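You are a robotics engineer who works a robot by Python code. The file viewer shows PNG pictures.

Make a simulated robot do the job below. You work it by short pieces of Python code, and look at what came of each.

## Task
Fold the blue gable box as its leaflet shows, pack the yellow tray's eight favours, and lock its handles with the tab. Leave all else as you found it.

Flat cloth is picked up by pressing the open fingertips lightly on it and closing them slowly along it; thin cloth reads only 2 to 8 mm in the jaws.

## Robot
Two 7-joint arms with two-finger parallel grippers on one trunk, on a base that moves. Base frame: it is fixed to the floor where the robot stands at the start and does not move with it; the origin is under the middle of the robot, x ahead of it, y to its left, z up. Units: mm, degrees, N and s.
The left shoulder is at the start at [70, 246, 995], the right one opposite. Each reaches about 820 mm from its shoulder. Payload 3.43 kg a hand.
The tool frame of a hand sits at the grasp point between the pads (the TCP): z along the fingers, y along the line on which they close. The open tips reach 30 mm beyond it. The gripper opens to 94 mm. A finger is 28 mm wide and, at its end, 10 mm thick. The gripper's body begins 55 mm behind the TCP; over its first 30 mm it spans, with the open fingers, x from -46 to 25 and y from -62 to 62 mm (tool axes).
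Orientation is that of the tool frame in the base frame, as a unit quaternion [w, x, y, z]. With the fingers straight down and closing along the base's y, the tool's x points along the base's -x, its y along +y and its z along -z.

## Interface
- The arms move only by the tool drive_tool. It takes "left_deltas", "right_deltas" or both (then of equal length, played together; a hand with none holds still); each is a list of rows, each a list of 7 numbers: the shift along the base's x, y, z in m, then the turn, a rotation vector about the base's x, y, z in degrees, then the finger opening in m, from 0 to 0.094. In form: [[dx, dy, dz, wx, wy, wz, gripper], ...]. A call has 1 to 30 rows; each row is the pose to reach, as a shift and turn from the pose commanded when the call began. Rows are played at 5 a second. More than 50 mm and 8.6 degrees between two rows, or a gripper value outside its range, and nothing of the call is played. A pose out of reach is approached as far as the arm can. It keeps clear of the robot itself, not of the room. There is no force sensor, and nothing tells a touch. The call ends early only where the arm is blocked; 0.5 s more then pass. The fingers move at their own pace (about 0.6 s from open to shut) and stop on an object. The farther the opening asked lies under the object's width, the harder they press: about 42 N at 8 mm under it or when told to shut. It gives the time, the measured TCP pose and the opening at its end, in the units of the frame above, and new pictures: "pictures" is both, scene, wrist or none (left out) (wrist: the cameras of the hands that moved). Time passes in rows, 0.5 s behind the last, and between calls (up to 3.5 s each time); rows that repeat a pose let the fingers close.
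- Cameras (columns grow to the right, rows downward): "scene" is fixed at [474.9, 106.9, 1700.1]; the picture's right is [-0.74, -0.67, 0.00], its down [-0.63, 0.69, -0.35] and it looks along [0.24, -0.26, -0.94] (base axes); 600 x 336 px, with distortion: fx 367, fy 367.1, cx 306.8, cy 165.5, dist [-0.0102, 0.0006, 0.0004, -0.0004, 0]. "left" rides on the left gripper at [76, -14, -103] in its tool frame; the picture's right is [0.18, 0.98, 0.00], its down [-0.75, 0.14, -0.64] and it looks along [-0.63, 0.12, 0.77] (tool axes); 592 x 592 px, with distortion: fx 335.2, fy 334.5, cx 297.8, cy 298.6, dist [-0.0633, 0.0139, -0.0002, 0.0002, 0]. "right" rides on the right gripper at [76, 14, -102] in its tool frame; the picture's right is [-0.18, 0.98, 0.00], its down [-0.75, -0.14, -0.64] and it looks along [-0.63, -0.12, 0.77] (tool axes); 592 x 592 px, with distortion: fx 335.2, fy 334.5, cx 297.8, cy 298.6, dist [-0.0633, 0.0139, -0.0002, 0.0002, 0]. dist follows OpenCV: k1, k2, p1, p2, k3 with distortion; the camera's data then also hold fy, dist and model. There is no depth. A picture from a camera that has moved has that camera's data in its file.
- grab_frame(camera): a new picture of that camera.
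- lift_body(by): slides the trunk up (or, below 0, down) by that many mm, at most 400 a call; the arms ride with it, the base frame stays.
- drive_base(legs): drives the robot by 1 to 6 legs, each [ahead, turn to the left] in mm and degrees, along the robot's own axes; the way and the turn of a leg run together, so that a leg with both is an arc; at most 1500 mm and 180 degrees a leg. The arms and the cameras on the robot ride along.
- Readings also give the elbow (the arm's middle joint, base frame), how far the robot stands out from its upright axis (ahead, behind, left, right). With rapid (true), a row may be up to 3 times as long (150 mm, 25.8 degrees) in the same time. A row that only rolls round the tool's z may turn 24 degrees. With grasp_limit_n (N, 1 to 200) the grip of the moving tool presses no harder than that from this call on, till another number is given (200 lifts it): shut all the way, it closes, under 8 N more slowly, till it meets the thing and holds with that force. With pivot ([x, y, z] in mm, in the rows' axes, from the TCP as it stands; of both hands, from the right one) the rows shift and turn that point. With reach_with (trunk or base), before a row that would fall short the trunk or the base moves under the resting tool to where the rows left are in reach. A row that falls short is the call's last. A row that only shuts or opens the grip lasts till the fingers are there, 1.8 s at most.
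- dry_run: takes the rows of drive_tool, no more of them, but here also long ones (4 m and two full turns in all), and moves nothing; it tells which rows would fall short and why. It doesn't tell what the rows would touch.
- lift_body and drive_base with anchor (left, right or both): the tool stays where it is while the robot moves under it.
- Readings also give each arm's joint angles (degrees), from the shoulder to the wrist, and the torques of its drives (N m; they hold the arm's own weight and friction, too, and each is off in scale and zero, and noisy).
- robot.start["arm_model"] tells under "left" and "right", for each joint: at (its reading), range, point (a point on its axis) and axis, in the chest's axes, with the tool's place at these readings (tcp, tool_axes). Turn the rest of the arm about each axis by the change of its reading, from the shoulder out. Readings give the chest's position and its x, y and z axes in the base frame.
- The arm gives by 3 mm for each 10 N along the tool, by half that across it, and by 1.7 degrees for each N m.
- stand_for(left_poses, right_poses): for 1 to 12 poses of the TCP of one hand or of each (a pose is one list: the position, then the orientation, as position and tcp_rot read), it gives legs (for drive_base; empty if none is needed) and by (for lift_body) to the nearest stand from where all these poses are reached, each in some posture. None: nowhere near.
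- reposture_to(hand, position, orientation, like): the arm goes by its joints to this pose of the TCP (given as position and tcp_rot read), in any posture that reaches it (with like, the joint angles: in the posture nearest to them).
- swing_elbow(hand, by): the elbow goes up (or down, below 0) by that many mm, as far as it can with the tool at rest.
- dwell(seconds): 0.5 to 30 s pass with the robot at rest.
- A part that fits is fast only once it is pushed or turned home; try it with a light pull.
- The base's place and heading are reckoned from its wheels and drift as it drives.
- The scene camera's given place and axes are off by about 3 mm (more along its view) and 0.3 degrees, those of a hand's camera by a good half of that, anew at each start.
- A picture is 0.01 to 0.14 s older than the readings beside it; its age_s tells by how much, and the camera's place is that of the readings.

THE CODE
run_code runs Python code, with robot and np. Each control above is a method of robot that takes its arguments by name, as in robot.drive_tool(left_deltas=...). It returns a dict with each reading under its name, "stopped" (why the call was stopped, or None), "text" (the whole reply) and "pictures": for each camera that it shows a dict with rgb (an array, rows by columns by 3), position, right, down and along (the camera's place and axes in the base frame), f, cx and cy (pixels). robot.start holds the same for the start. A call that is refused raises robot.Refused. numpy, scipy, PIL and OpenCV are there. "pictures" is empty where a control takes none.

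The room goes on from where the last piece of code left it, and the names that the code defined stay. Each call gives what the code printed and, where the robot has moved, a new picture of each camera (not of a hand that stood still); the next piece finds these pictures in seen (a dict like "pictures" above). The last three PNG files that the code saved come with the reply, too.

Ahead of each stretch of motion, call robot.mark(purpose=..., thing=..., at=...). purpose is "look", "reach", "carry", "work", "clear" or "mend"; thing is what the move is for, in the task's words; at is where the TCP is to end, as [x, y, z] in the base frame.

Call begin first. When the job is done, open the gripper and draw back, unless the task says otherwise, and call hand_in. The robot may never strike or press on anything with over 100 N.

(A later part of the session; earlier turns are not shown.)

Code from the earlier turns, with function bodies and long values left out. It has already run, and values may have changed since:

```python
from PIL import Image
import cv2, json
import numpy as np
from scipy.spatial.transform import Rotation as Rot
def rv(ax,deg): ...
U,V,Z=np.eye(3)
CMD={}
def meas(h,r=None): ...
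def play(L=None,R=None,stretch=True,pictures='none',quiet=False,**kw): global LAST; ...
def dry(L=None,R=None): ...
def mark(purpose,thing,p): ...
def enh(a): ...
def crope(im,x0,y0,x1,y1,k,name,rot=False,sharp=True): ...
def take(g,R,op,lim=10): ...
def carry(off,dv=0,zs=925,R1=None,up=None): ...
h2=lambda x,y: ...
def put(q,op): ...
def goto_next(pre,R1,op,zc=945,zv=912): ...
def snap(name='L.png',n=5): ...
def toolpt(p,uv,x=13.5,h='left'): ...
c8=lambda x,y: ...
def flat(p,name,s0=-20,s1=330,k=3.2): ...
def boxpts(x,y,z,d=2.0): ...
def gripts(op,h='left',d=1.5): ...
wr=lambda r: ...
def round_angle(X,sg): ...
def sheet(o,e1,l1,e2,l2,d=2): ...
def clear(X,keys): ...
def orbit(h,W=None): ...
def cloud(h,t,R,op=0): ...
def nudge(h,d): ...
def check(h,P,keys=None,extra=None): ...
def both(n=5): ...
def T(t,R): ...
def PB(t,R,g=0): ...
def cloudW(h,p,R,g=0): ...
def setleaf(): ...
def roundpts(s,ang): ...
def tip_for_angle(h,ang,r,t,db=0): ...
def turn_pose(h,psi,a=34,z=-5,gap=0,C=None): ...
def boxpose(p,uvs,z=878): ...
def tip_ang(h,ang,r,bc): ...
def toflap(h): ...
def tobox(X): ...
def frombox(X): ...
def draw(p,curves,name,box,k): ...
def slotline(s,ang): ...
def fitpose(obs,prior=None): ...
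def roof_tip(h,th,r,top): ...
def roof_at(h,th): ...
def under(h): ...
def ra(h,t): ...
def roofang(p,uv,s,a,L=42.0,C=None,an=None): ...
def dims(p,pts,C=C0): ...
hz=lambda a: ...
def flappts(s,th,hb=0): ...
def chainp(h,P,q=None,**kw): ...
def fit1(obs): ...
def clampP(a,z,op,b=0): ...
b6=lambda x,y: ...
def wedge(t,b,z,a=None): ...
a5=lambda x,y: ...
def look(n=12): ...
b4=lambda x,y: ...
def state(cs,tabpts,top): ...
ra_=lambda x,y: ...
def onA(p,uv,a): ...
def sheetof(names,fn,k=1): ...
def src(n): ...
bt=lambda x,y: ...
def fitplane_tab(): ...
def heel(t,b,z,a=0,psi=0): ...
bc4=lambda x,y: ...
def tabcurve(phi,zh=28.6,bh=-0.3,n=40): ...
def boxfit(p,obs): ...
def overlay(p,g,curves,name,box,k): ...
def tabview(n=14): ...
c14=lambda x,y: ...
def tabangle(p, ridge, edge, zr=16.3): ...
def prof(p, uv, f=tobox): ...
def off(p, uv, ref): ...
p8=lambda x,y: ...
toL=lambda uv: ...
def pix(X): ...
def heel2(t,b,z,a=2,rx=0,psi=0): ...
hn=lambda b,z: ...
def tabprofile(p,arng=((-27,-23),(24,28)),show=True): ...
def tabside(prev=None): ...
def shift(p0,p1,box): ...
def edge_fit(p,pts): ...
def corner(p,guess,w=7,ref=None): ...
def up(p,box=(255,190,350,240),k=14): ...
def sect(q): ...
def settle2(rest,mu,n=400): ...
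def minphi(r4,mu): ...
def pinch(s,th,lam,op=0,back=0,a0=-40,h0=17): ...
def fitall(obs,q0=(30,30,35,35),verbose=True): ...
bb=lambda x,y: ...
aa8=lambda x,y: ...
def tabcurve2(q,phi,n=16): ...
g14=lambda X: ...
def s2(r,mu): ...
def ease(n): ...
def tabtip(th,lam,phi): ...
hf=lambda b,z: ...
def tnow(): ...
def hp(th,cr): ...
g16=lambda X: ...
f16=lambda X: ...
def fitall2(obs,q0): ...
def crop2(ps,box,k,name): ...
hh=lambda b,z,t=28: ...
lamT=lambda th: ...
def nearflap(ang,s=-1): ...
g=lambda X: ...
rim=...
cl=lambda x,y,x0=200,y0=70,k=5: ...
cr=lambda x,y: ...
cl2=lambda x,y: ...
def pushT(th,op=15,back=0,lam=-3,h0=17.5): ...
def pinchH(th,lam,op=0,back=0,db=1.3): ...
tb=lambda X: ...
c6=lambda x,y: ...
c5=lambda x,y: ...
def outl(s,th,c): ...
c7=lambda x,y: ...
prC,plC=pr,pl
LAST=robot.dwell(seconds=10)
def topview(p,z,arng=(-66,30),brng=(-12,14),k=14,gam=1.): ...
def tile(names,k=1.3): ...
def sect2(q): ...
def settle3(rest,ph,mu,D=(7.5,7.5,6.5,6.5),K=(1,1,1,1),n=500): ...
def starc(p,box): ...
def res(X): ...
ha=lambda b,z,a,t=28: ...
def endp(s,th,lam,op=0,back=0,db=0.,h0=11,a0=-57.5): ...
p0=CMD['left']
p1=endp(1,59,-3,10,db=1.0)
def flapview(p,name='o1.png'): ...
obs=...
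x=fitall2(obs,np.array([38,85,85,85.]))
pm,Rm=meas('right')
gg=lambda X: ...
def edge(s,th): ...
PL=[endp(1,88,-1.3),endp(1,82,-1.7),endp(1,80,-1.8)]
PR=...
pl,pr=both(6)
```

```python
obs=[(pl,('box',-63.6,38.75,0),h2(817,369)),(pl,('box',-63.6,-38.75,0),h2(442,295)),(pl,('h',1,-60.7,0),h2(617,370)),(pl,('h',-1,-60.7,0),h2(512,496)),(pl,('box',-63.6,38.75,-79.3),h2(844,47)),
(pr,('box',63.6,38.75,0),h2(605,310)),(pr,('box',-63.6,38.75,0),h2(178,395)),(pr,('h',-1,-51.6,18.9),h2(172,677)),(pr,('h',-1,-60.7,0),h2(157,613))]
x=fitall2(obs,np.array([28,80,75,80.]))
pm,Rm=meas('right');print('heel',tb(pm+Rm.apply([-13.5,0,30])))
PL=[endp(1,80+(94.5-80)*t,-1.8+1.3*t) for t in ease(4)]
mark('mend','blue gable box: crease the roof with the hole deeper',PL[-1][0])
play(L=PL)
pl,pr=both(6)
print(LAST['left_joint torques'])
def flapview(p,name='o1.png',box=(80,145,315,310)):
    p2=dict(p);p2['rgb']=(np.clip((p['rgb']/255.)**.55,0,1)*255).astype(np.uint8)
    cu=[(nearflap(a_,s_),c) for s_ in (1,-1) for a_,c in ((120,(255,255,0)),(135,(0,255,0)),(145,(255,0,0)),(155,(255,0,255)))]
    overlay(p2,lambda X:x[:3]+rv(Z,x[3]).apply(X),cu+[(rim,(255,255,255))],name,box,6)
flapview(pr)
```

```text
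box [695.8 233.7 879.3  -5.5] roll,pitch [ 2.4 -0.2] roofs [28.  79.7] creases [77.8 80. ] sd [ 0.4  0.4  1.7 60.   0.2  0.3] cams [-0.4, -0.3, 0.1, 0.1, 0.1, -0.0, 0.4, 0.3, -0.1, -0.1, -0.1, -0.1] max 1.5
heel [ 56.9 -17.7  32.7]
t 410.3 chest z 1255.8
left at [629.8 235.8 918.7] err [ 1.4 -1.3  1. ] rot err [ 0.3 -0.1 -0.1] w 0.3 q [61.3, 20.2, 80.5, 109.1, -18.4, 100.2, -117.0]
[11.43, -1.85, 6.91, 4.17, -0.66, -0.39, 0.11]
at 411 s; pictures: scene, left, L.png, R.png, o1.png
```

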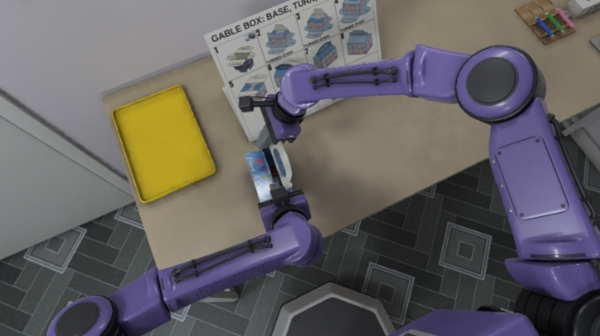

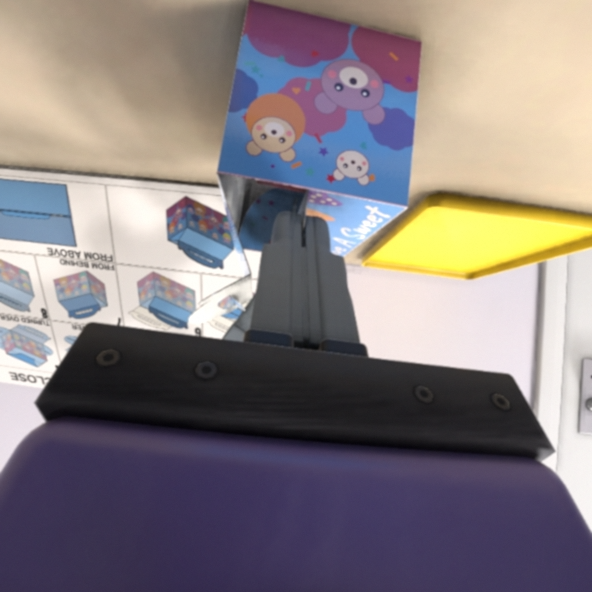

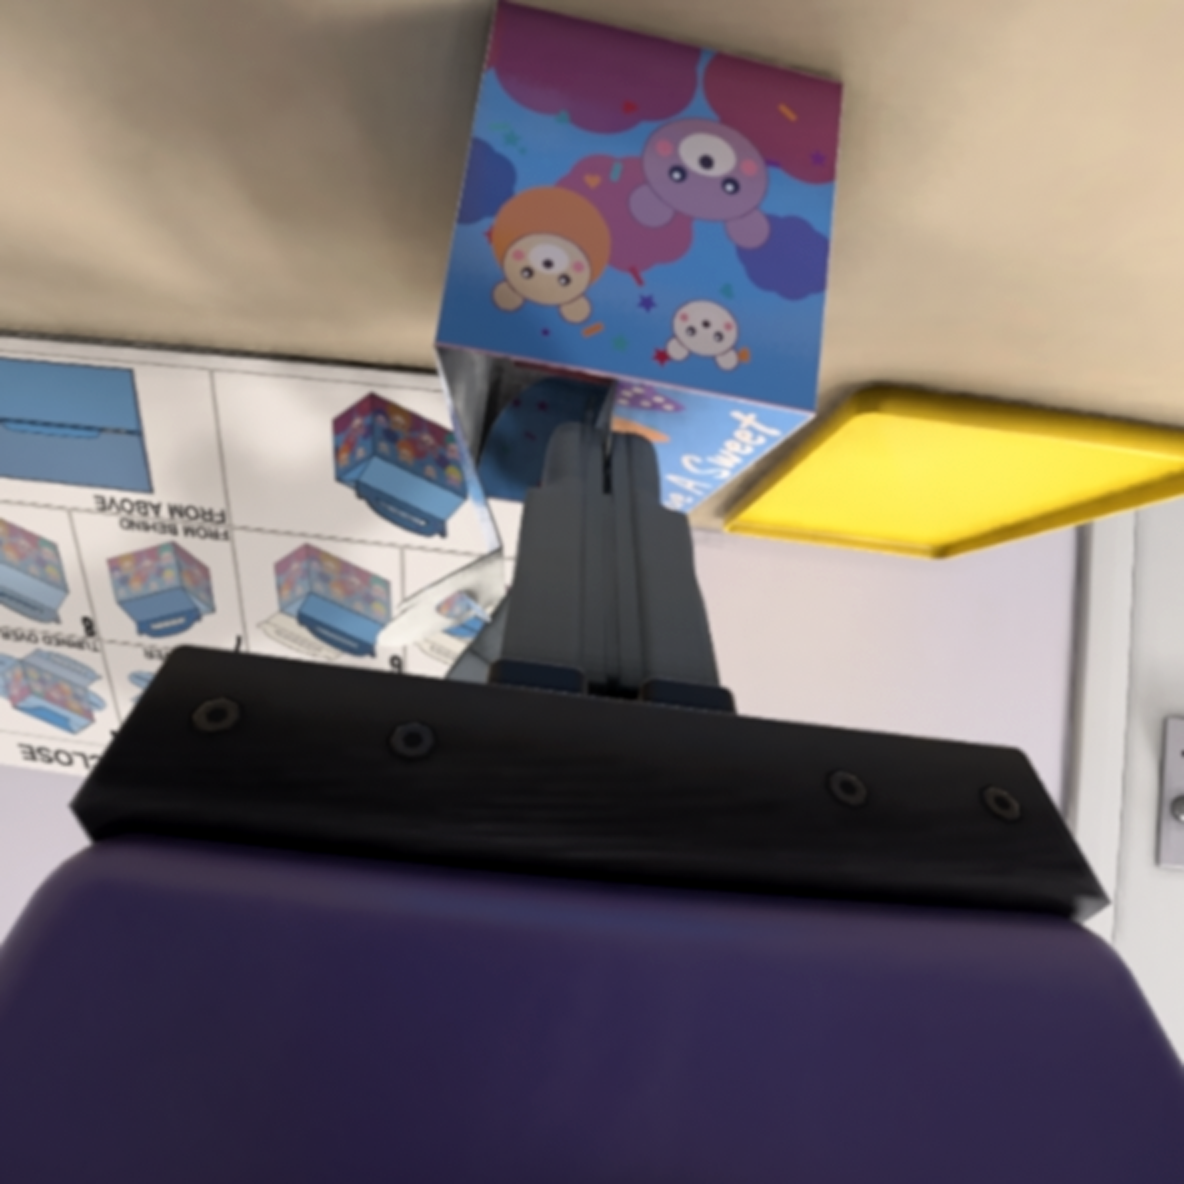

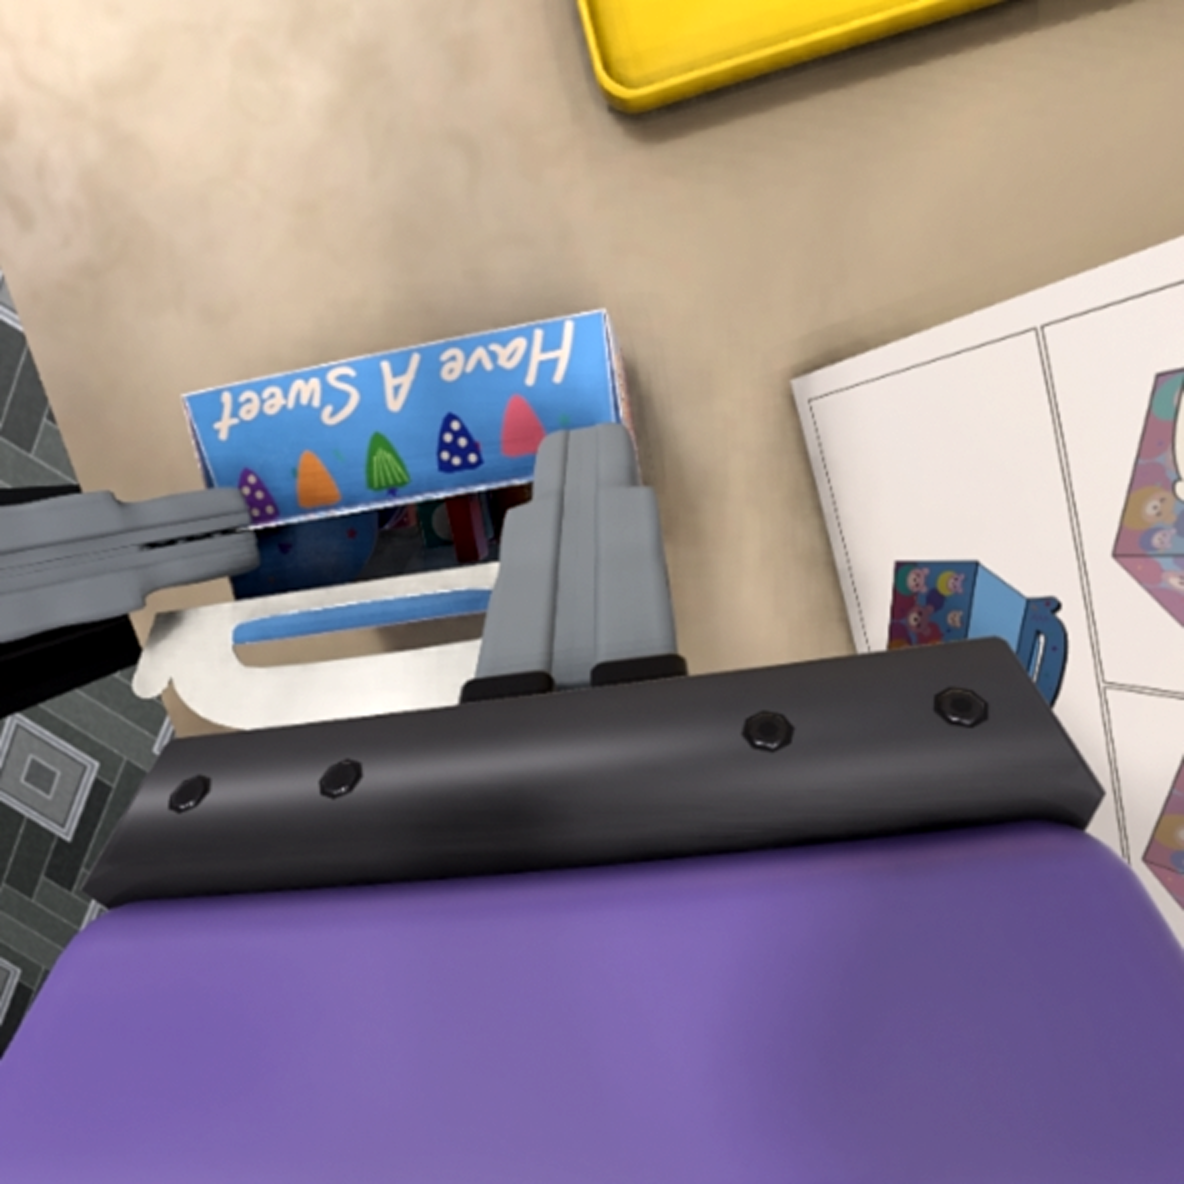

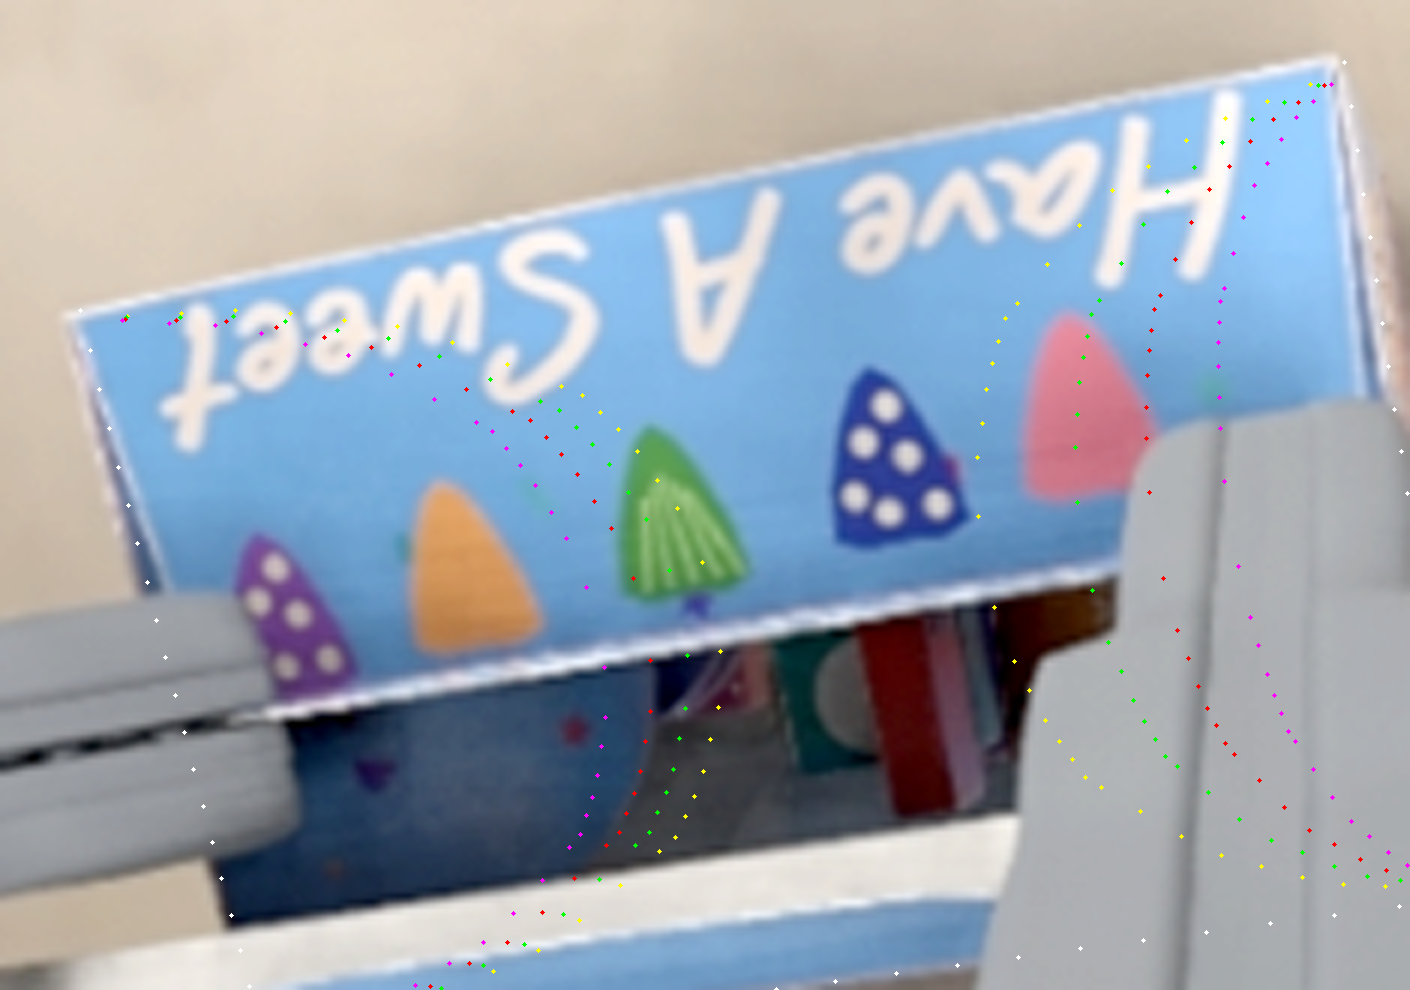

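```python
crope(pl['rgb'],205,0,440,220,5,'cL.png')
obs=[(pl,('box',-63.6,38.75,0),h2(815,413)),(pl,('box',-63.6,-38.75,0),h2(436,343)),(pl,('h',-1,-60.7,0),h2(500,550)),(pl,('box',-63.6,38.75,-79.3),h2(842,85)),(pl,('box',-63.6,-38.75,-79.3),h2(498,1)),
(pr,('box',63.6,38.75,0),h2(605,309)),(pr,('box',-63.6,38.75,0),h2(180,394)),(pr,('h',-1,-51.6,18.9),h2(171,677)),(pr,('h',-1,-60.7,0),h2(156,613))]
x=fitall2(obs,np.array([28,93,75,93.]))
print('reference: clamped');obs=[(plC,('box',-63.6,38.75,0),h2(806,365)),(plC,('box',-63.6,-38.75,0),h2(428,299)),(plC,('box',-63.6,38.75,-79.3),h2(828,42)),(prC,('box',63.6,38.75,0),h2(649,379)),(prC,('box',-63.6,38.75,0),h2(288,442)),(prC,('box',-63.6,-38.75,0),h2(335,652)),(prC,('box',63.6,-38.75,0),h2(680,608))]
_=fitall2(obs,np.array([66,66,66,66.]))
print(LAST['right_joint torques'])
```

```text
box [695.6 233.3 879.6  -5.3] roll,pitch [ 1.4 -0.4] roofs [26.4 93. ] creases [77. 93.] sd [ 0.4 60.   1.7 60.   0.2  0.3] cams [0.0, 0.4, -0.5, 0.1, 0.2, 0.0, -0.0, -0.4, 0.5, -0.1, -0.1, 0.1] max 1.9
reference: clamped
box [696.5 233.8 881.1  -5.5] roll,pitch [-0.2 -0.4] roofs [66. 66.] creases [66. 66.] sd [60.  60.  60.  60.   0.3  0.3] cams [0.7, 0.1, 0.4, 0.0, -0.0, 0.1, -0.7, -0.1, -0.6, -0.1, 0.0, 0.0] max 1.1
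[17.19, 0.81, 6.58, -4.96, 0.23, 0.27, 0.06]
at 411 s; pictures: cL.png
```

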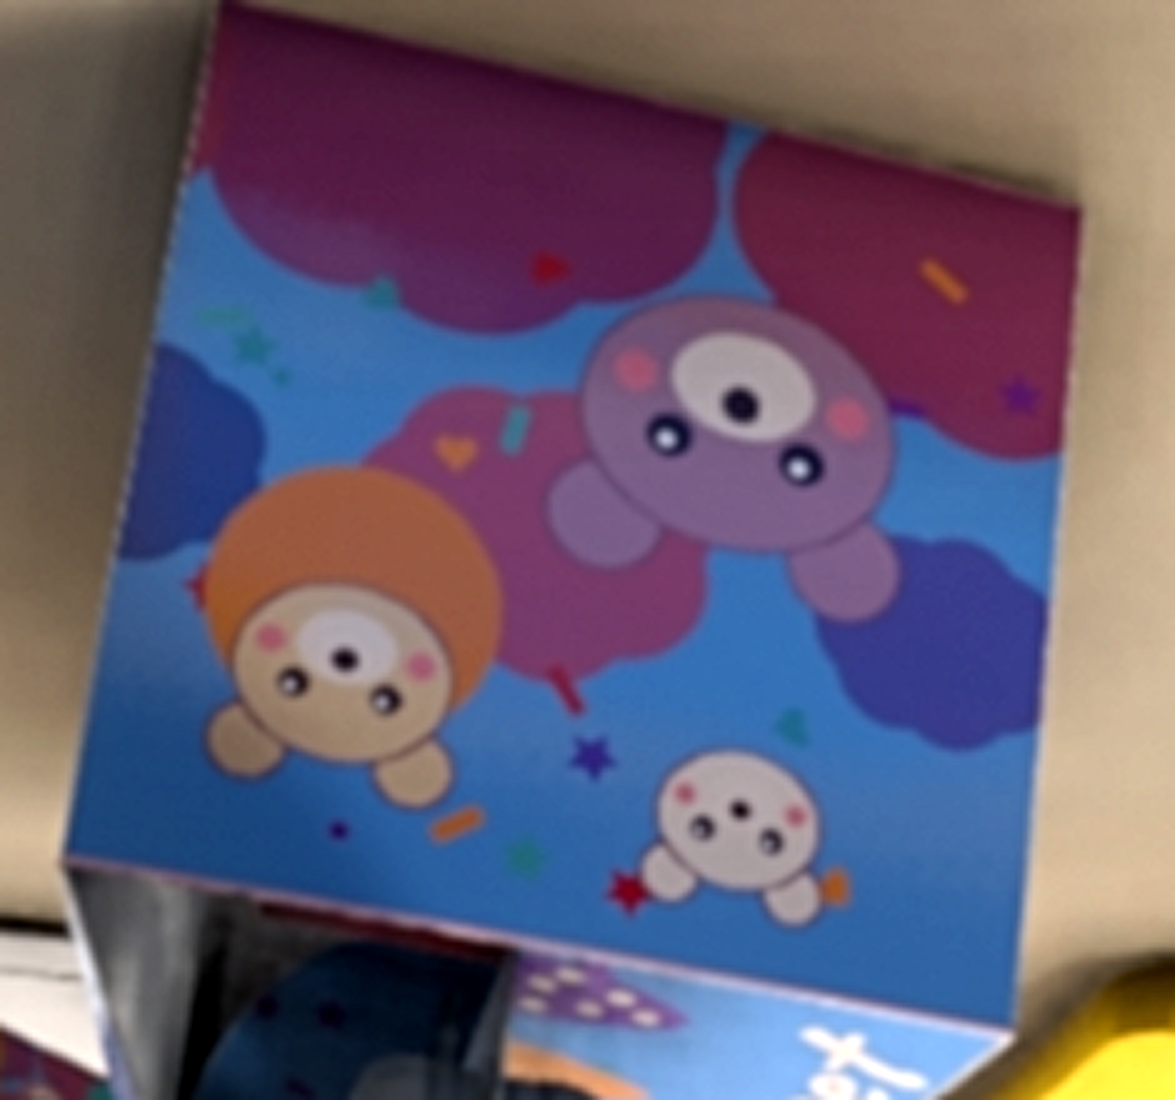

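```python
PL=[endp(1,95,-0.5,db=.8),endp(1,96,-0.5,db=1.7),endp(1,97,-0.5,db=2.2)]
PR=[ha(-14.8,33.8,57),ha(-13.3,33.4,57),ha(-12.4,33.2,57)]
play(L=PL,R=PR)
pl,pr=both(6)
print(LAST['left_joint torques'])
flapview(pr)
```

```text
t 411.9 chest z 1255.8
left at [628.3 236.9 916.5] err [-0.3 -2.5  0.7] rot err [ 0.2 -0.1 -0.2] w 0.3 q [61.2, 20.6, 80.3, 109.2, -18.6, 99.7, -116.6]
right at [751.  211.3 944.2] err [-1.2 -1.1 -0.6] rot err [0.3 0.  0.2] w 0.1 q [103.0, 17.4, 43.5, 76.1, -20.5, -41.6, 127.5]
[12.0, -0.52, 7.38, 4.01, -0.59, -0.06, 0.05]
at 412 s; pictures: scene, L.png, R.png, o1.png
```

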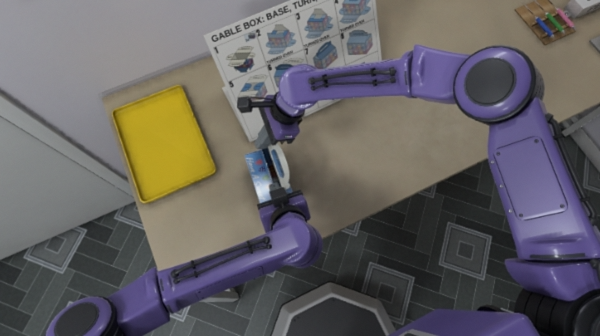

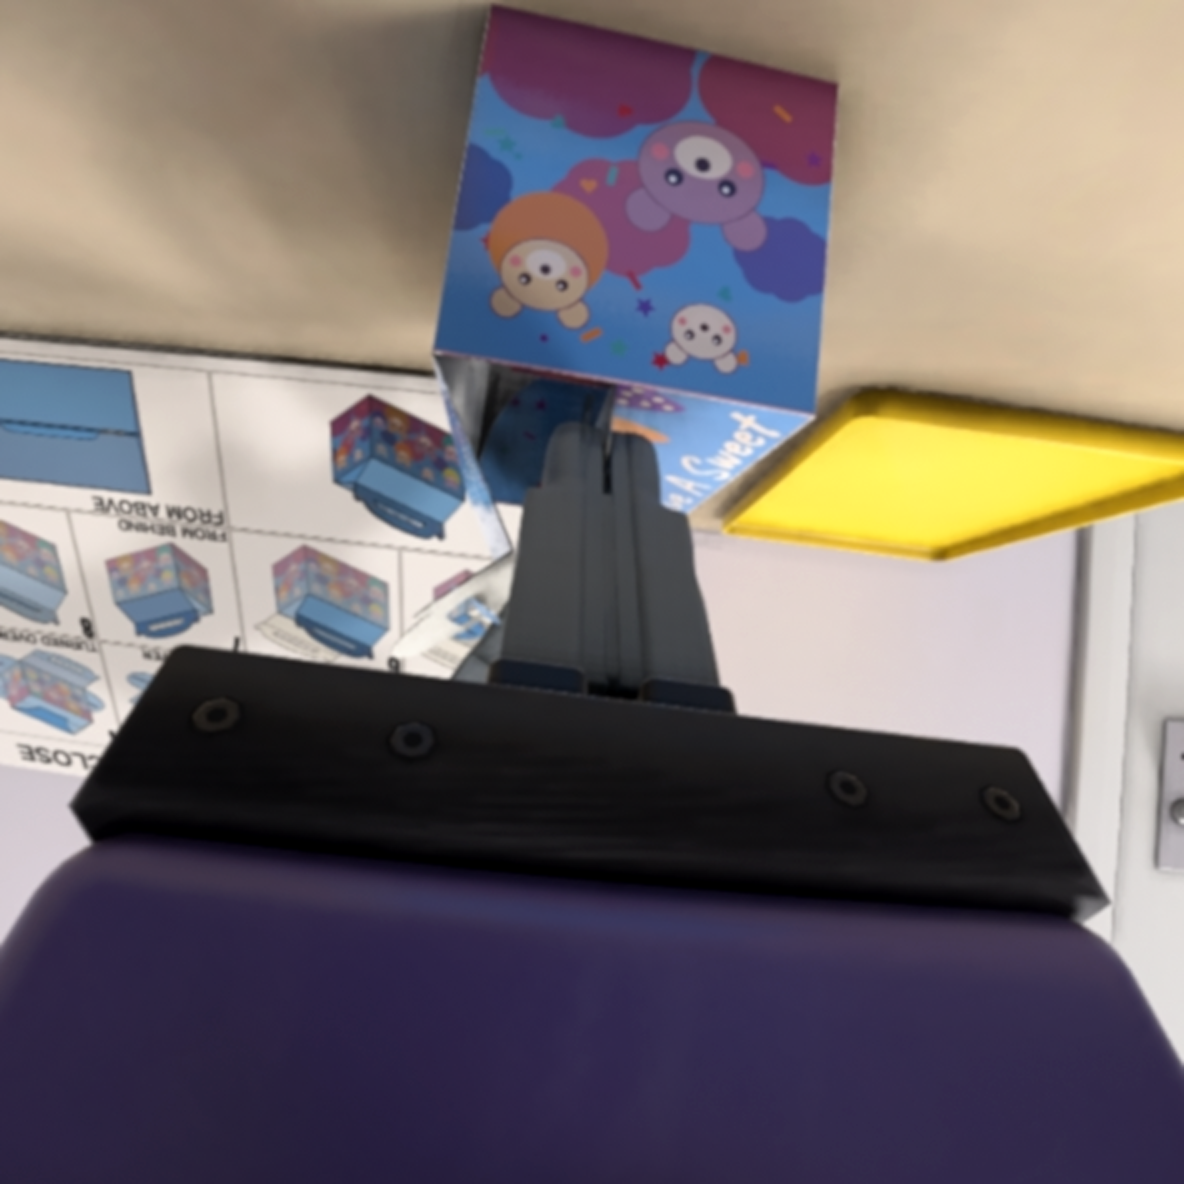

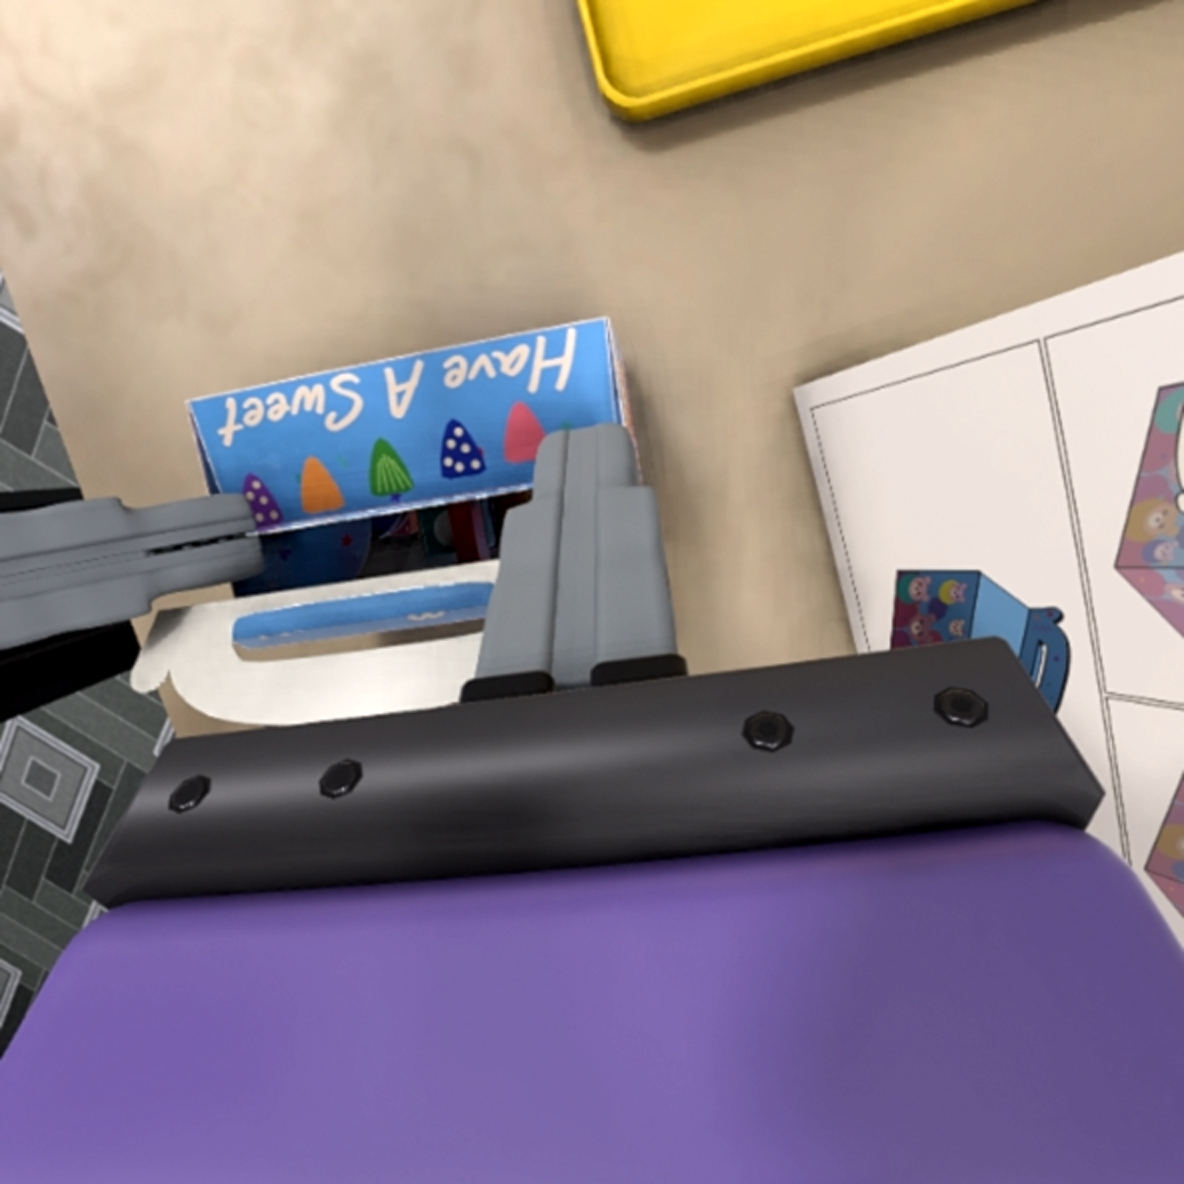

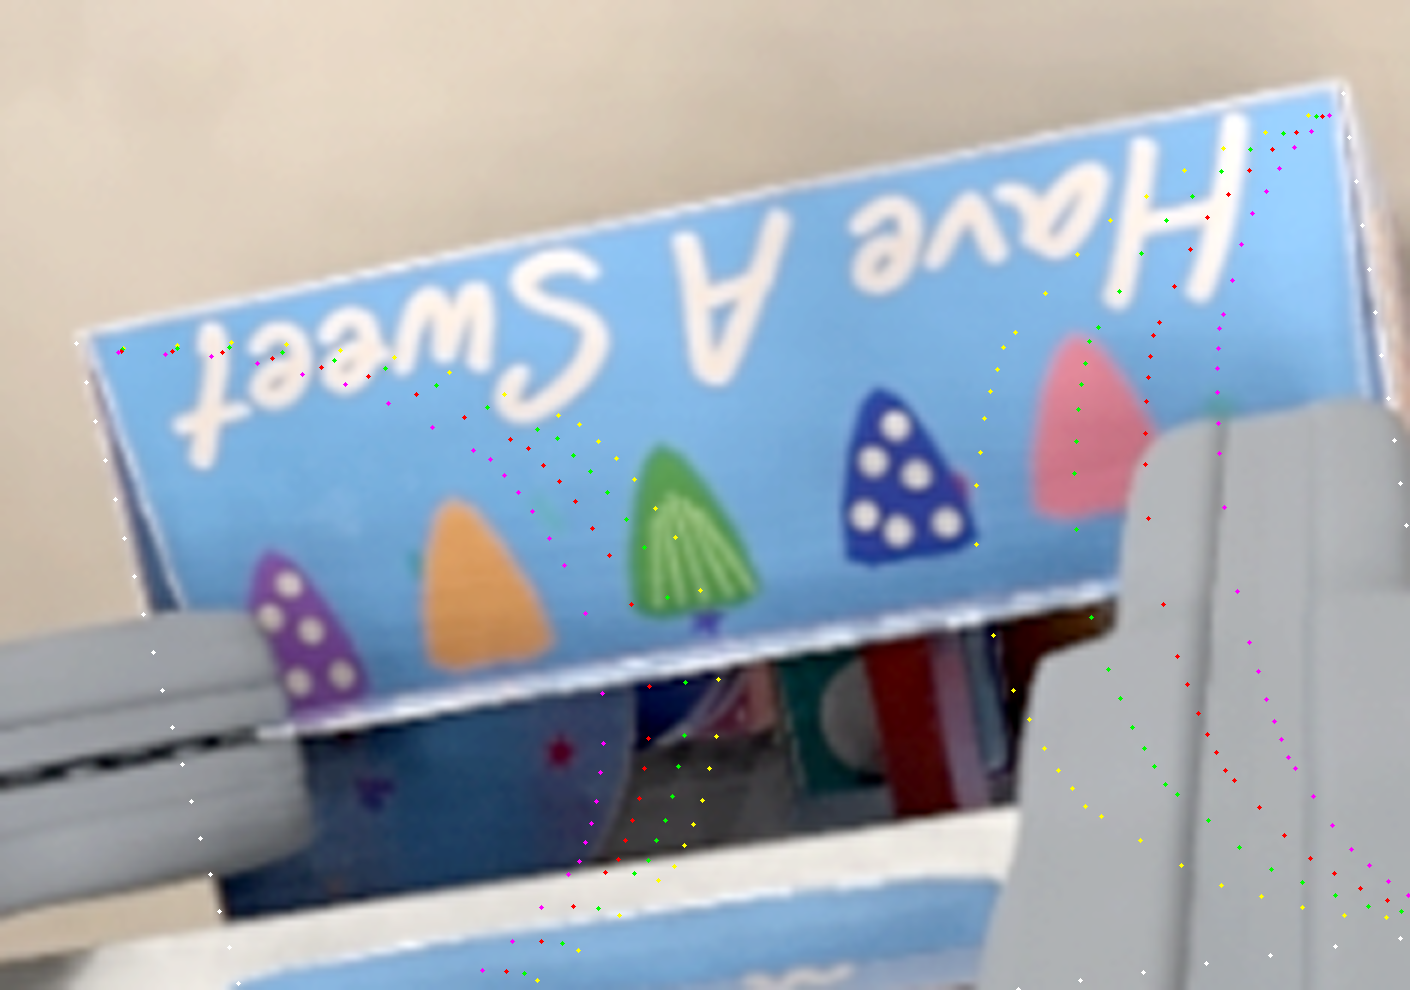

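```python
prP=pr
play(L=[endp(1,98,-0.8,db=2.5),endp(1,98.7,-1,db=2.6)])
pl,pr=both(6)
print(LAST['left_joint torques'],'flap shift',shift(prP,pr,(165,262,190,280)),'rim',shift(prP,pr,(88,192,112,212)),'contents',shift(prP,pr,(205,255,245,277)))
flapview(pr)
```

```text
t 412.8 chest z 1256.7
left at [628.7 237.  916.5] err [ 0.1 -2.7  1.9] rot err [ 0.2  0.1 -0.1] w 0.3 q [61.3, 20.4, 80.3, 109.0, -18.2, 99.8, -117.0]
[11.63, -0.22, 5.55, 2.76, -0.23, 0.37, -0.01] flap shift [ 0.5 -0.2] rim [ 0.8 -0.6] contents [ 0.6 -0.2]
at 413 s; pictures: scene, L.png, R.png, o1.png
```

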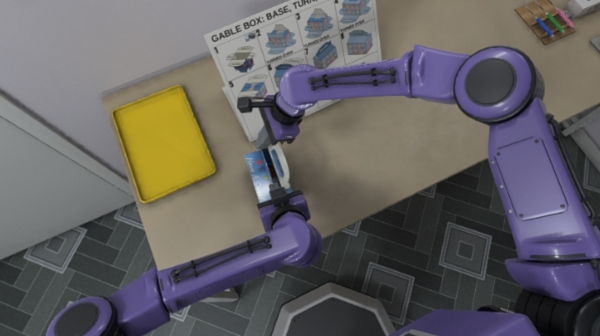

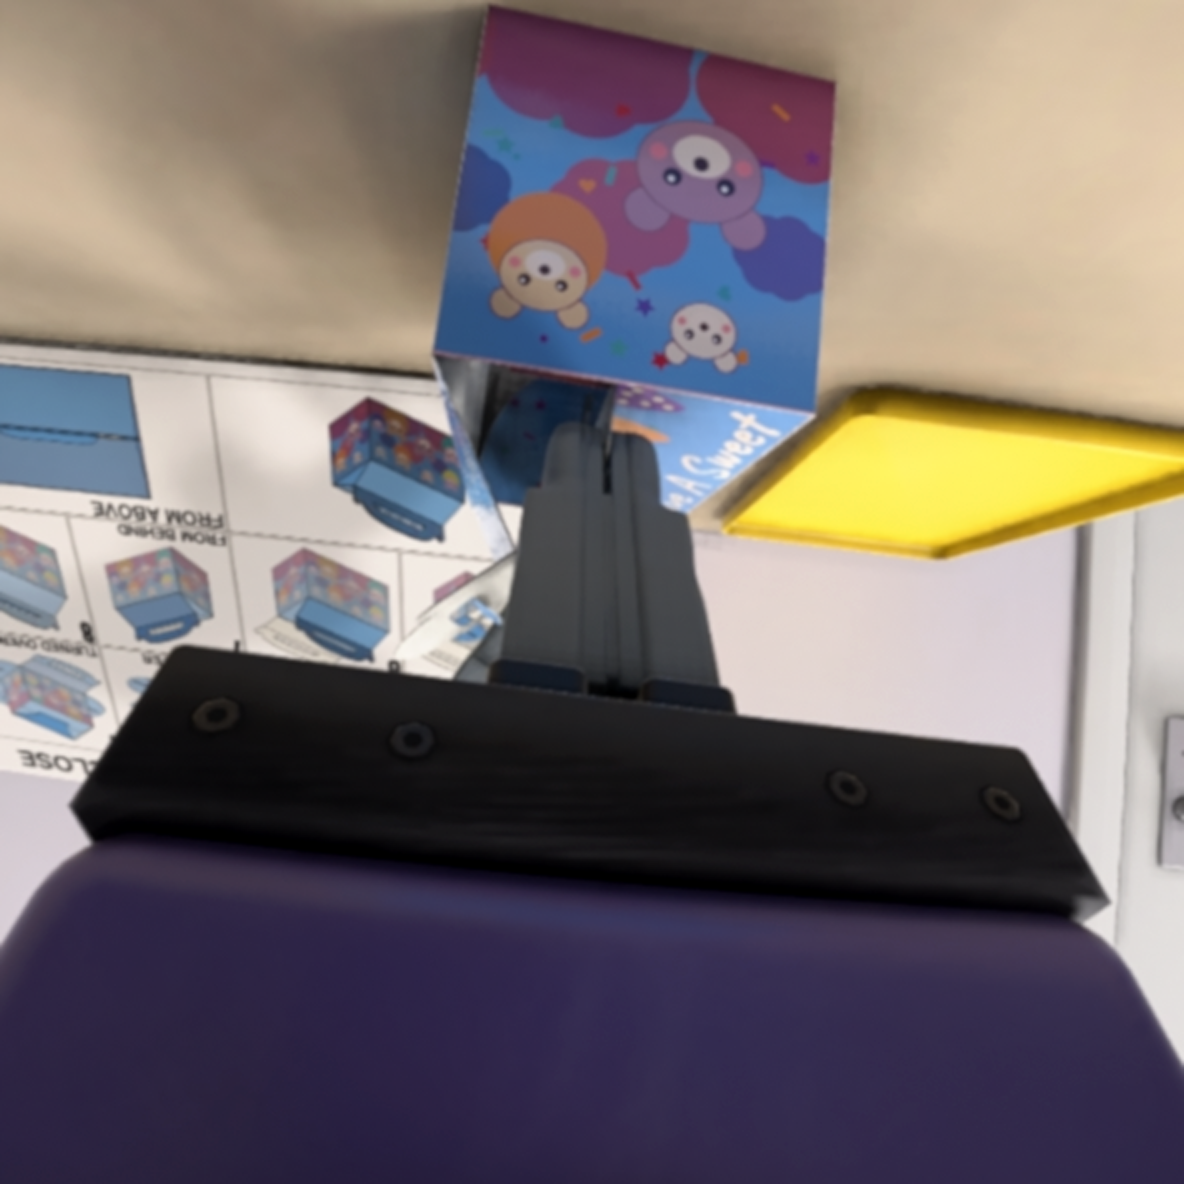

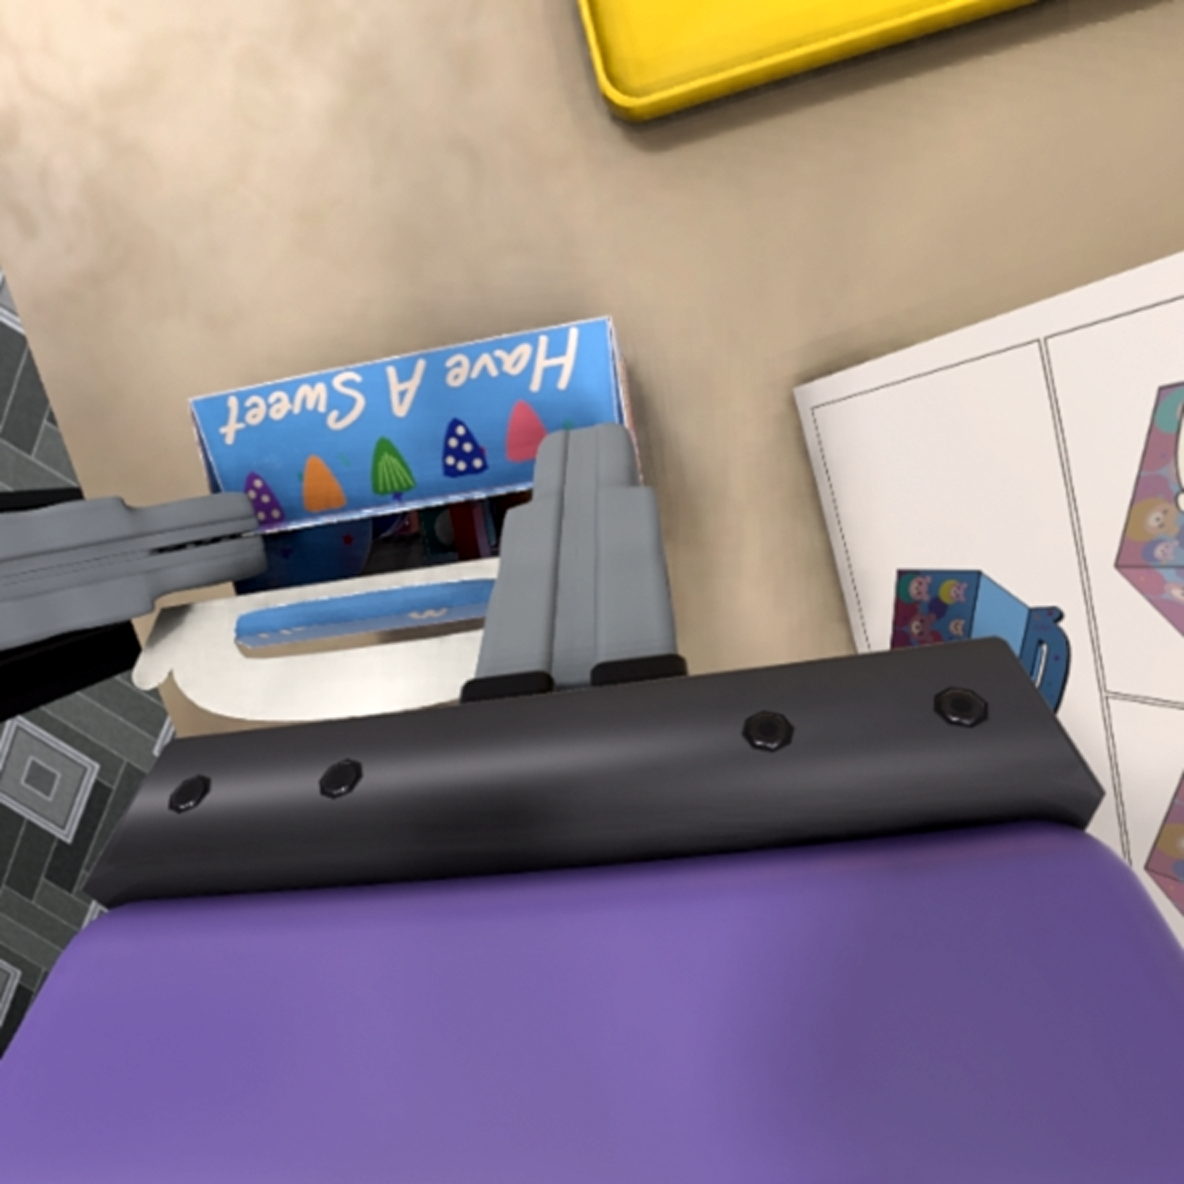

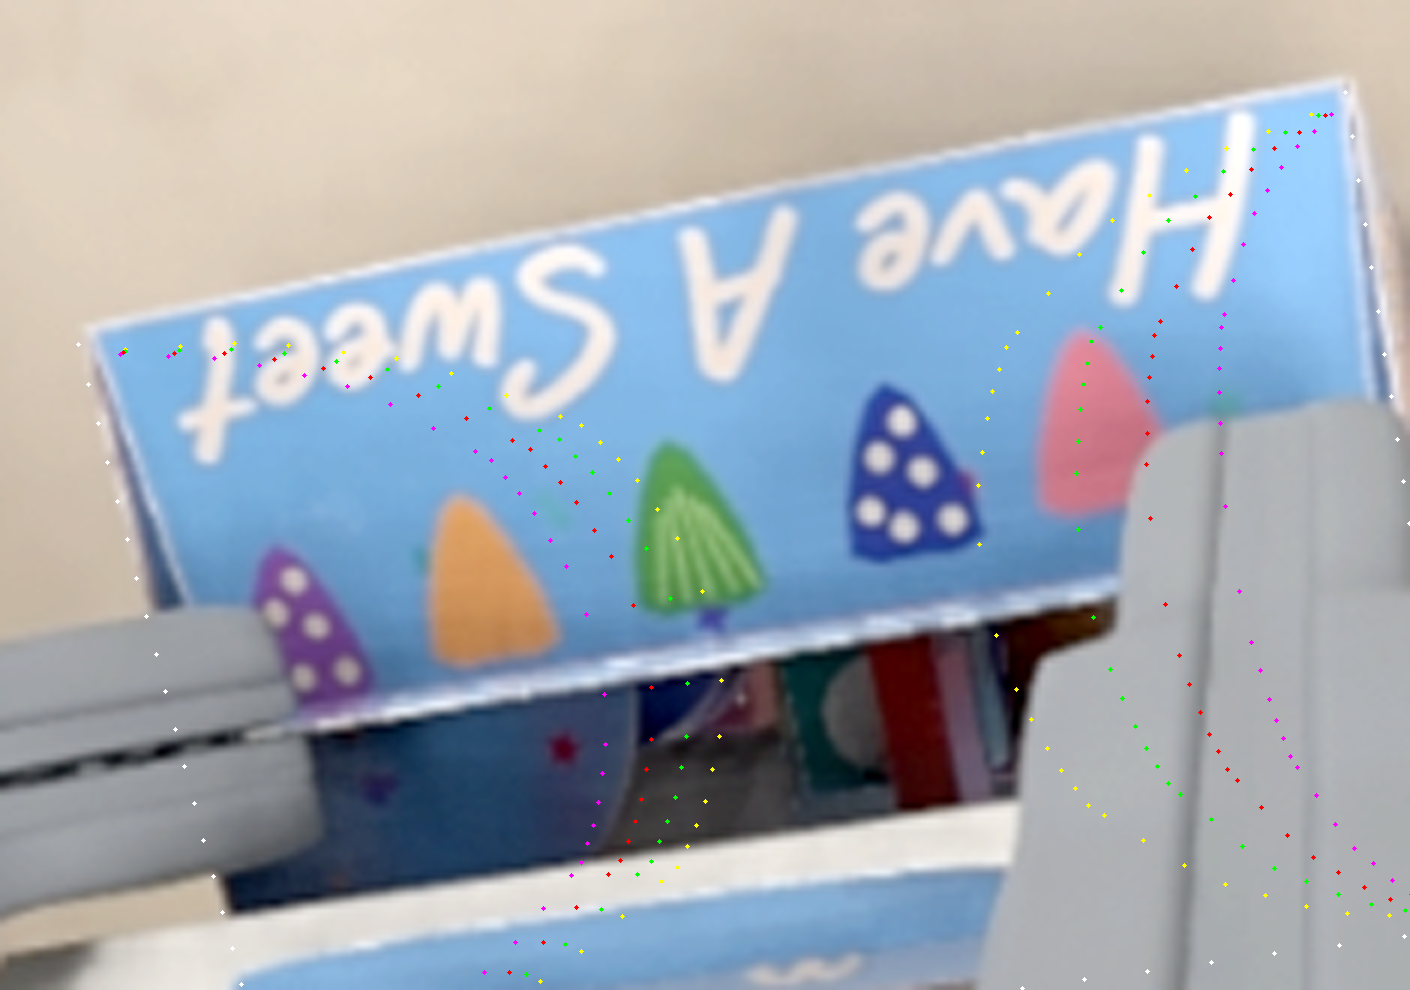

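```python
LAST=robot.dwell(seconds=12)
plP=pl;pl,pr=both(10)
Image.fromarray(np.hstack([cv2.resize(enh(p['rgb'][255:350,185:270]),None,fx=8,fy=8,interpolation=cv2.INTER_CUBIC) for p in (plP,pl)])).save('cL.png')
obs=[(pl,('box',-63.6,38.75,0),h2(815,413)),(pl,('box',-63.6,-38.75,0),h2(434,353)),(pl,('h',-1,-60.7,0),h2(513,552)),(pl,('box',-63.6,38.75,-79.3),h2(835,83)),(pl,('box',-63.6,-38.75,-79.3),h2(489,5)),
(pr,('box',63.6,38.75,0),h2(611,315)),(pr,('box',-63.6,38.75,0),h2(189,398)),(pr,('h',-1,-51.6,18.9),h2(170,671)),(pr,('h',-1,-60.7,0),h2(162,609))]
x=fitall2(obs,np.array([28,93,75,93.]))
pm,Rm=meas('right');print('heel',tb(pm+Rm.apply([-13.5,0,30])))
```

```text
box [695.4 234.6 878.7  -5.5] roll,pitch [ 0.3 -0.5] roofs [28.8 93. ] creases [74.2 93. ] sd [ 0.4 60.   1.7 60.   0.2  0.3] cams [0.9, -0.1, -0.2, 0.1, 0.0, -0.0, -0.9, 0.1, 0.2, -0.0, 0.1, 0.1] max 1.6
heel [ 57.2 -15.4  32.9]
at 425 s; pictures: scene, L.png, R.png, cL.png
```

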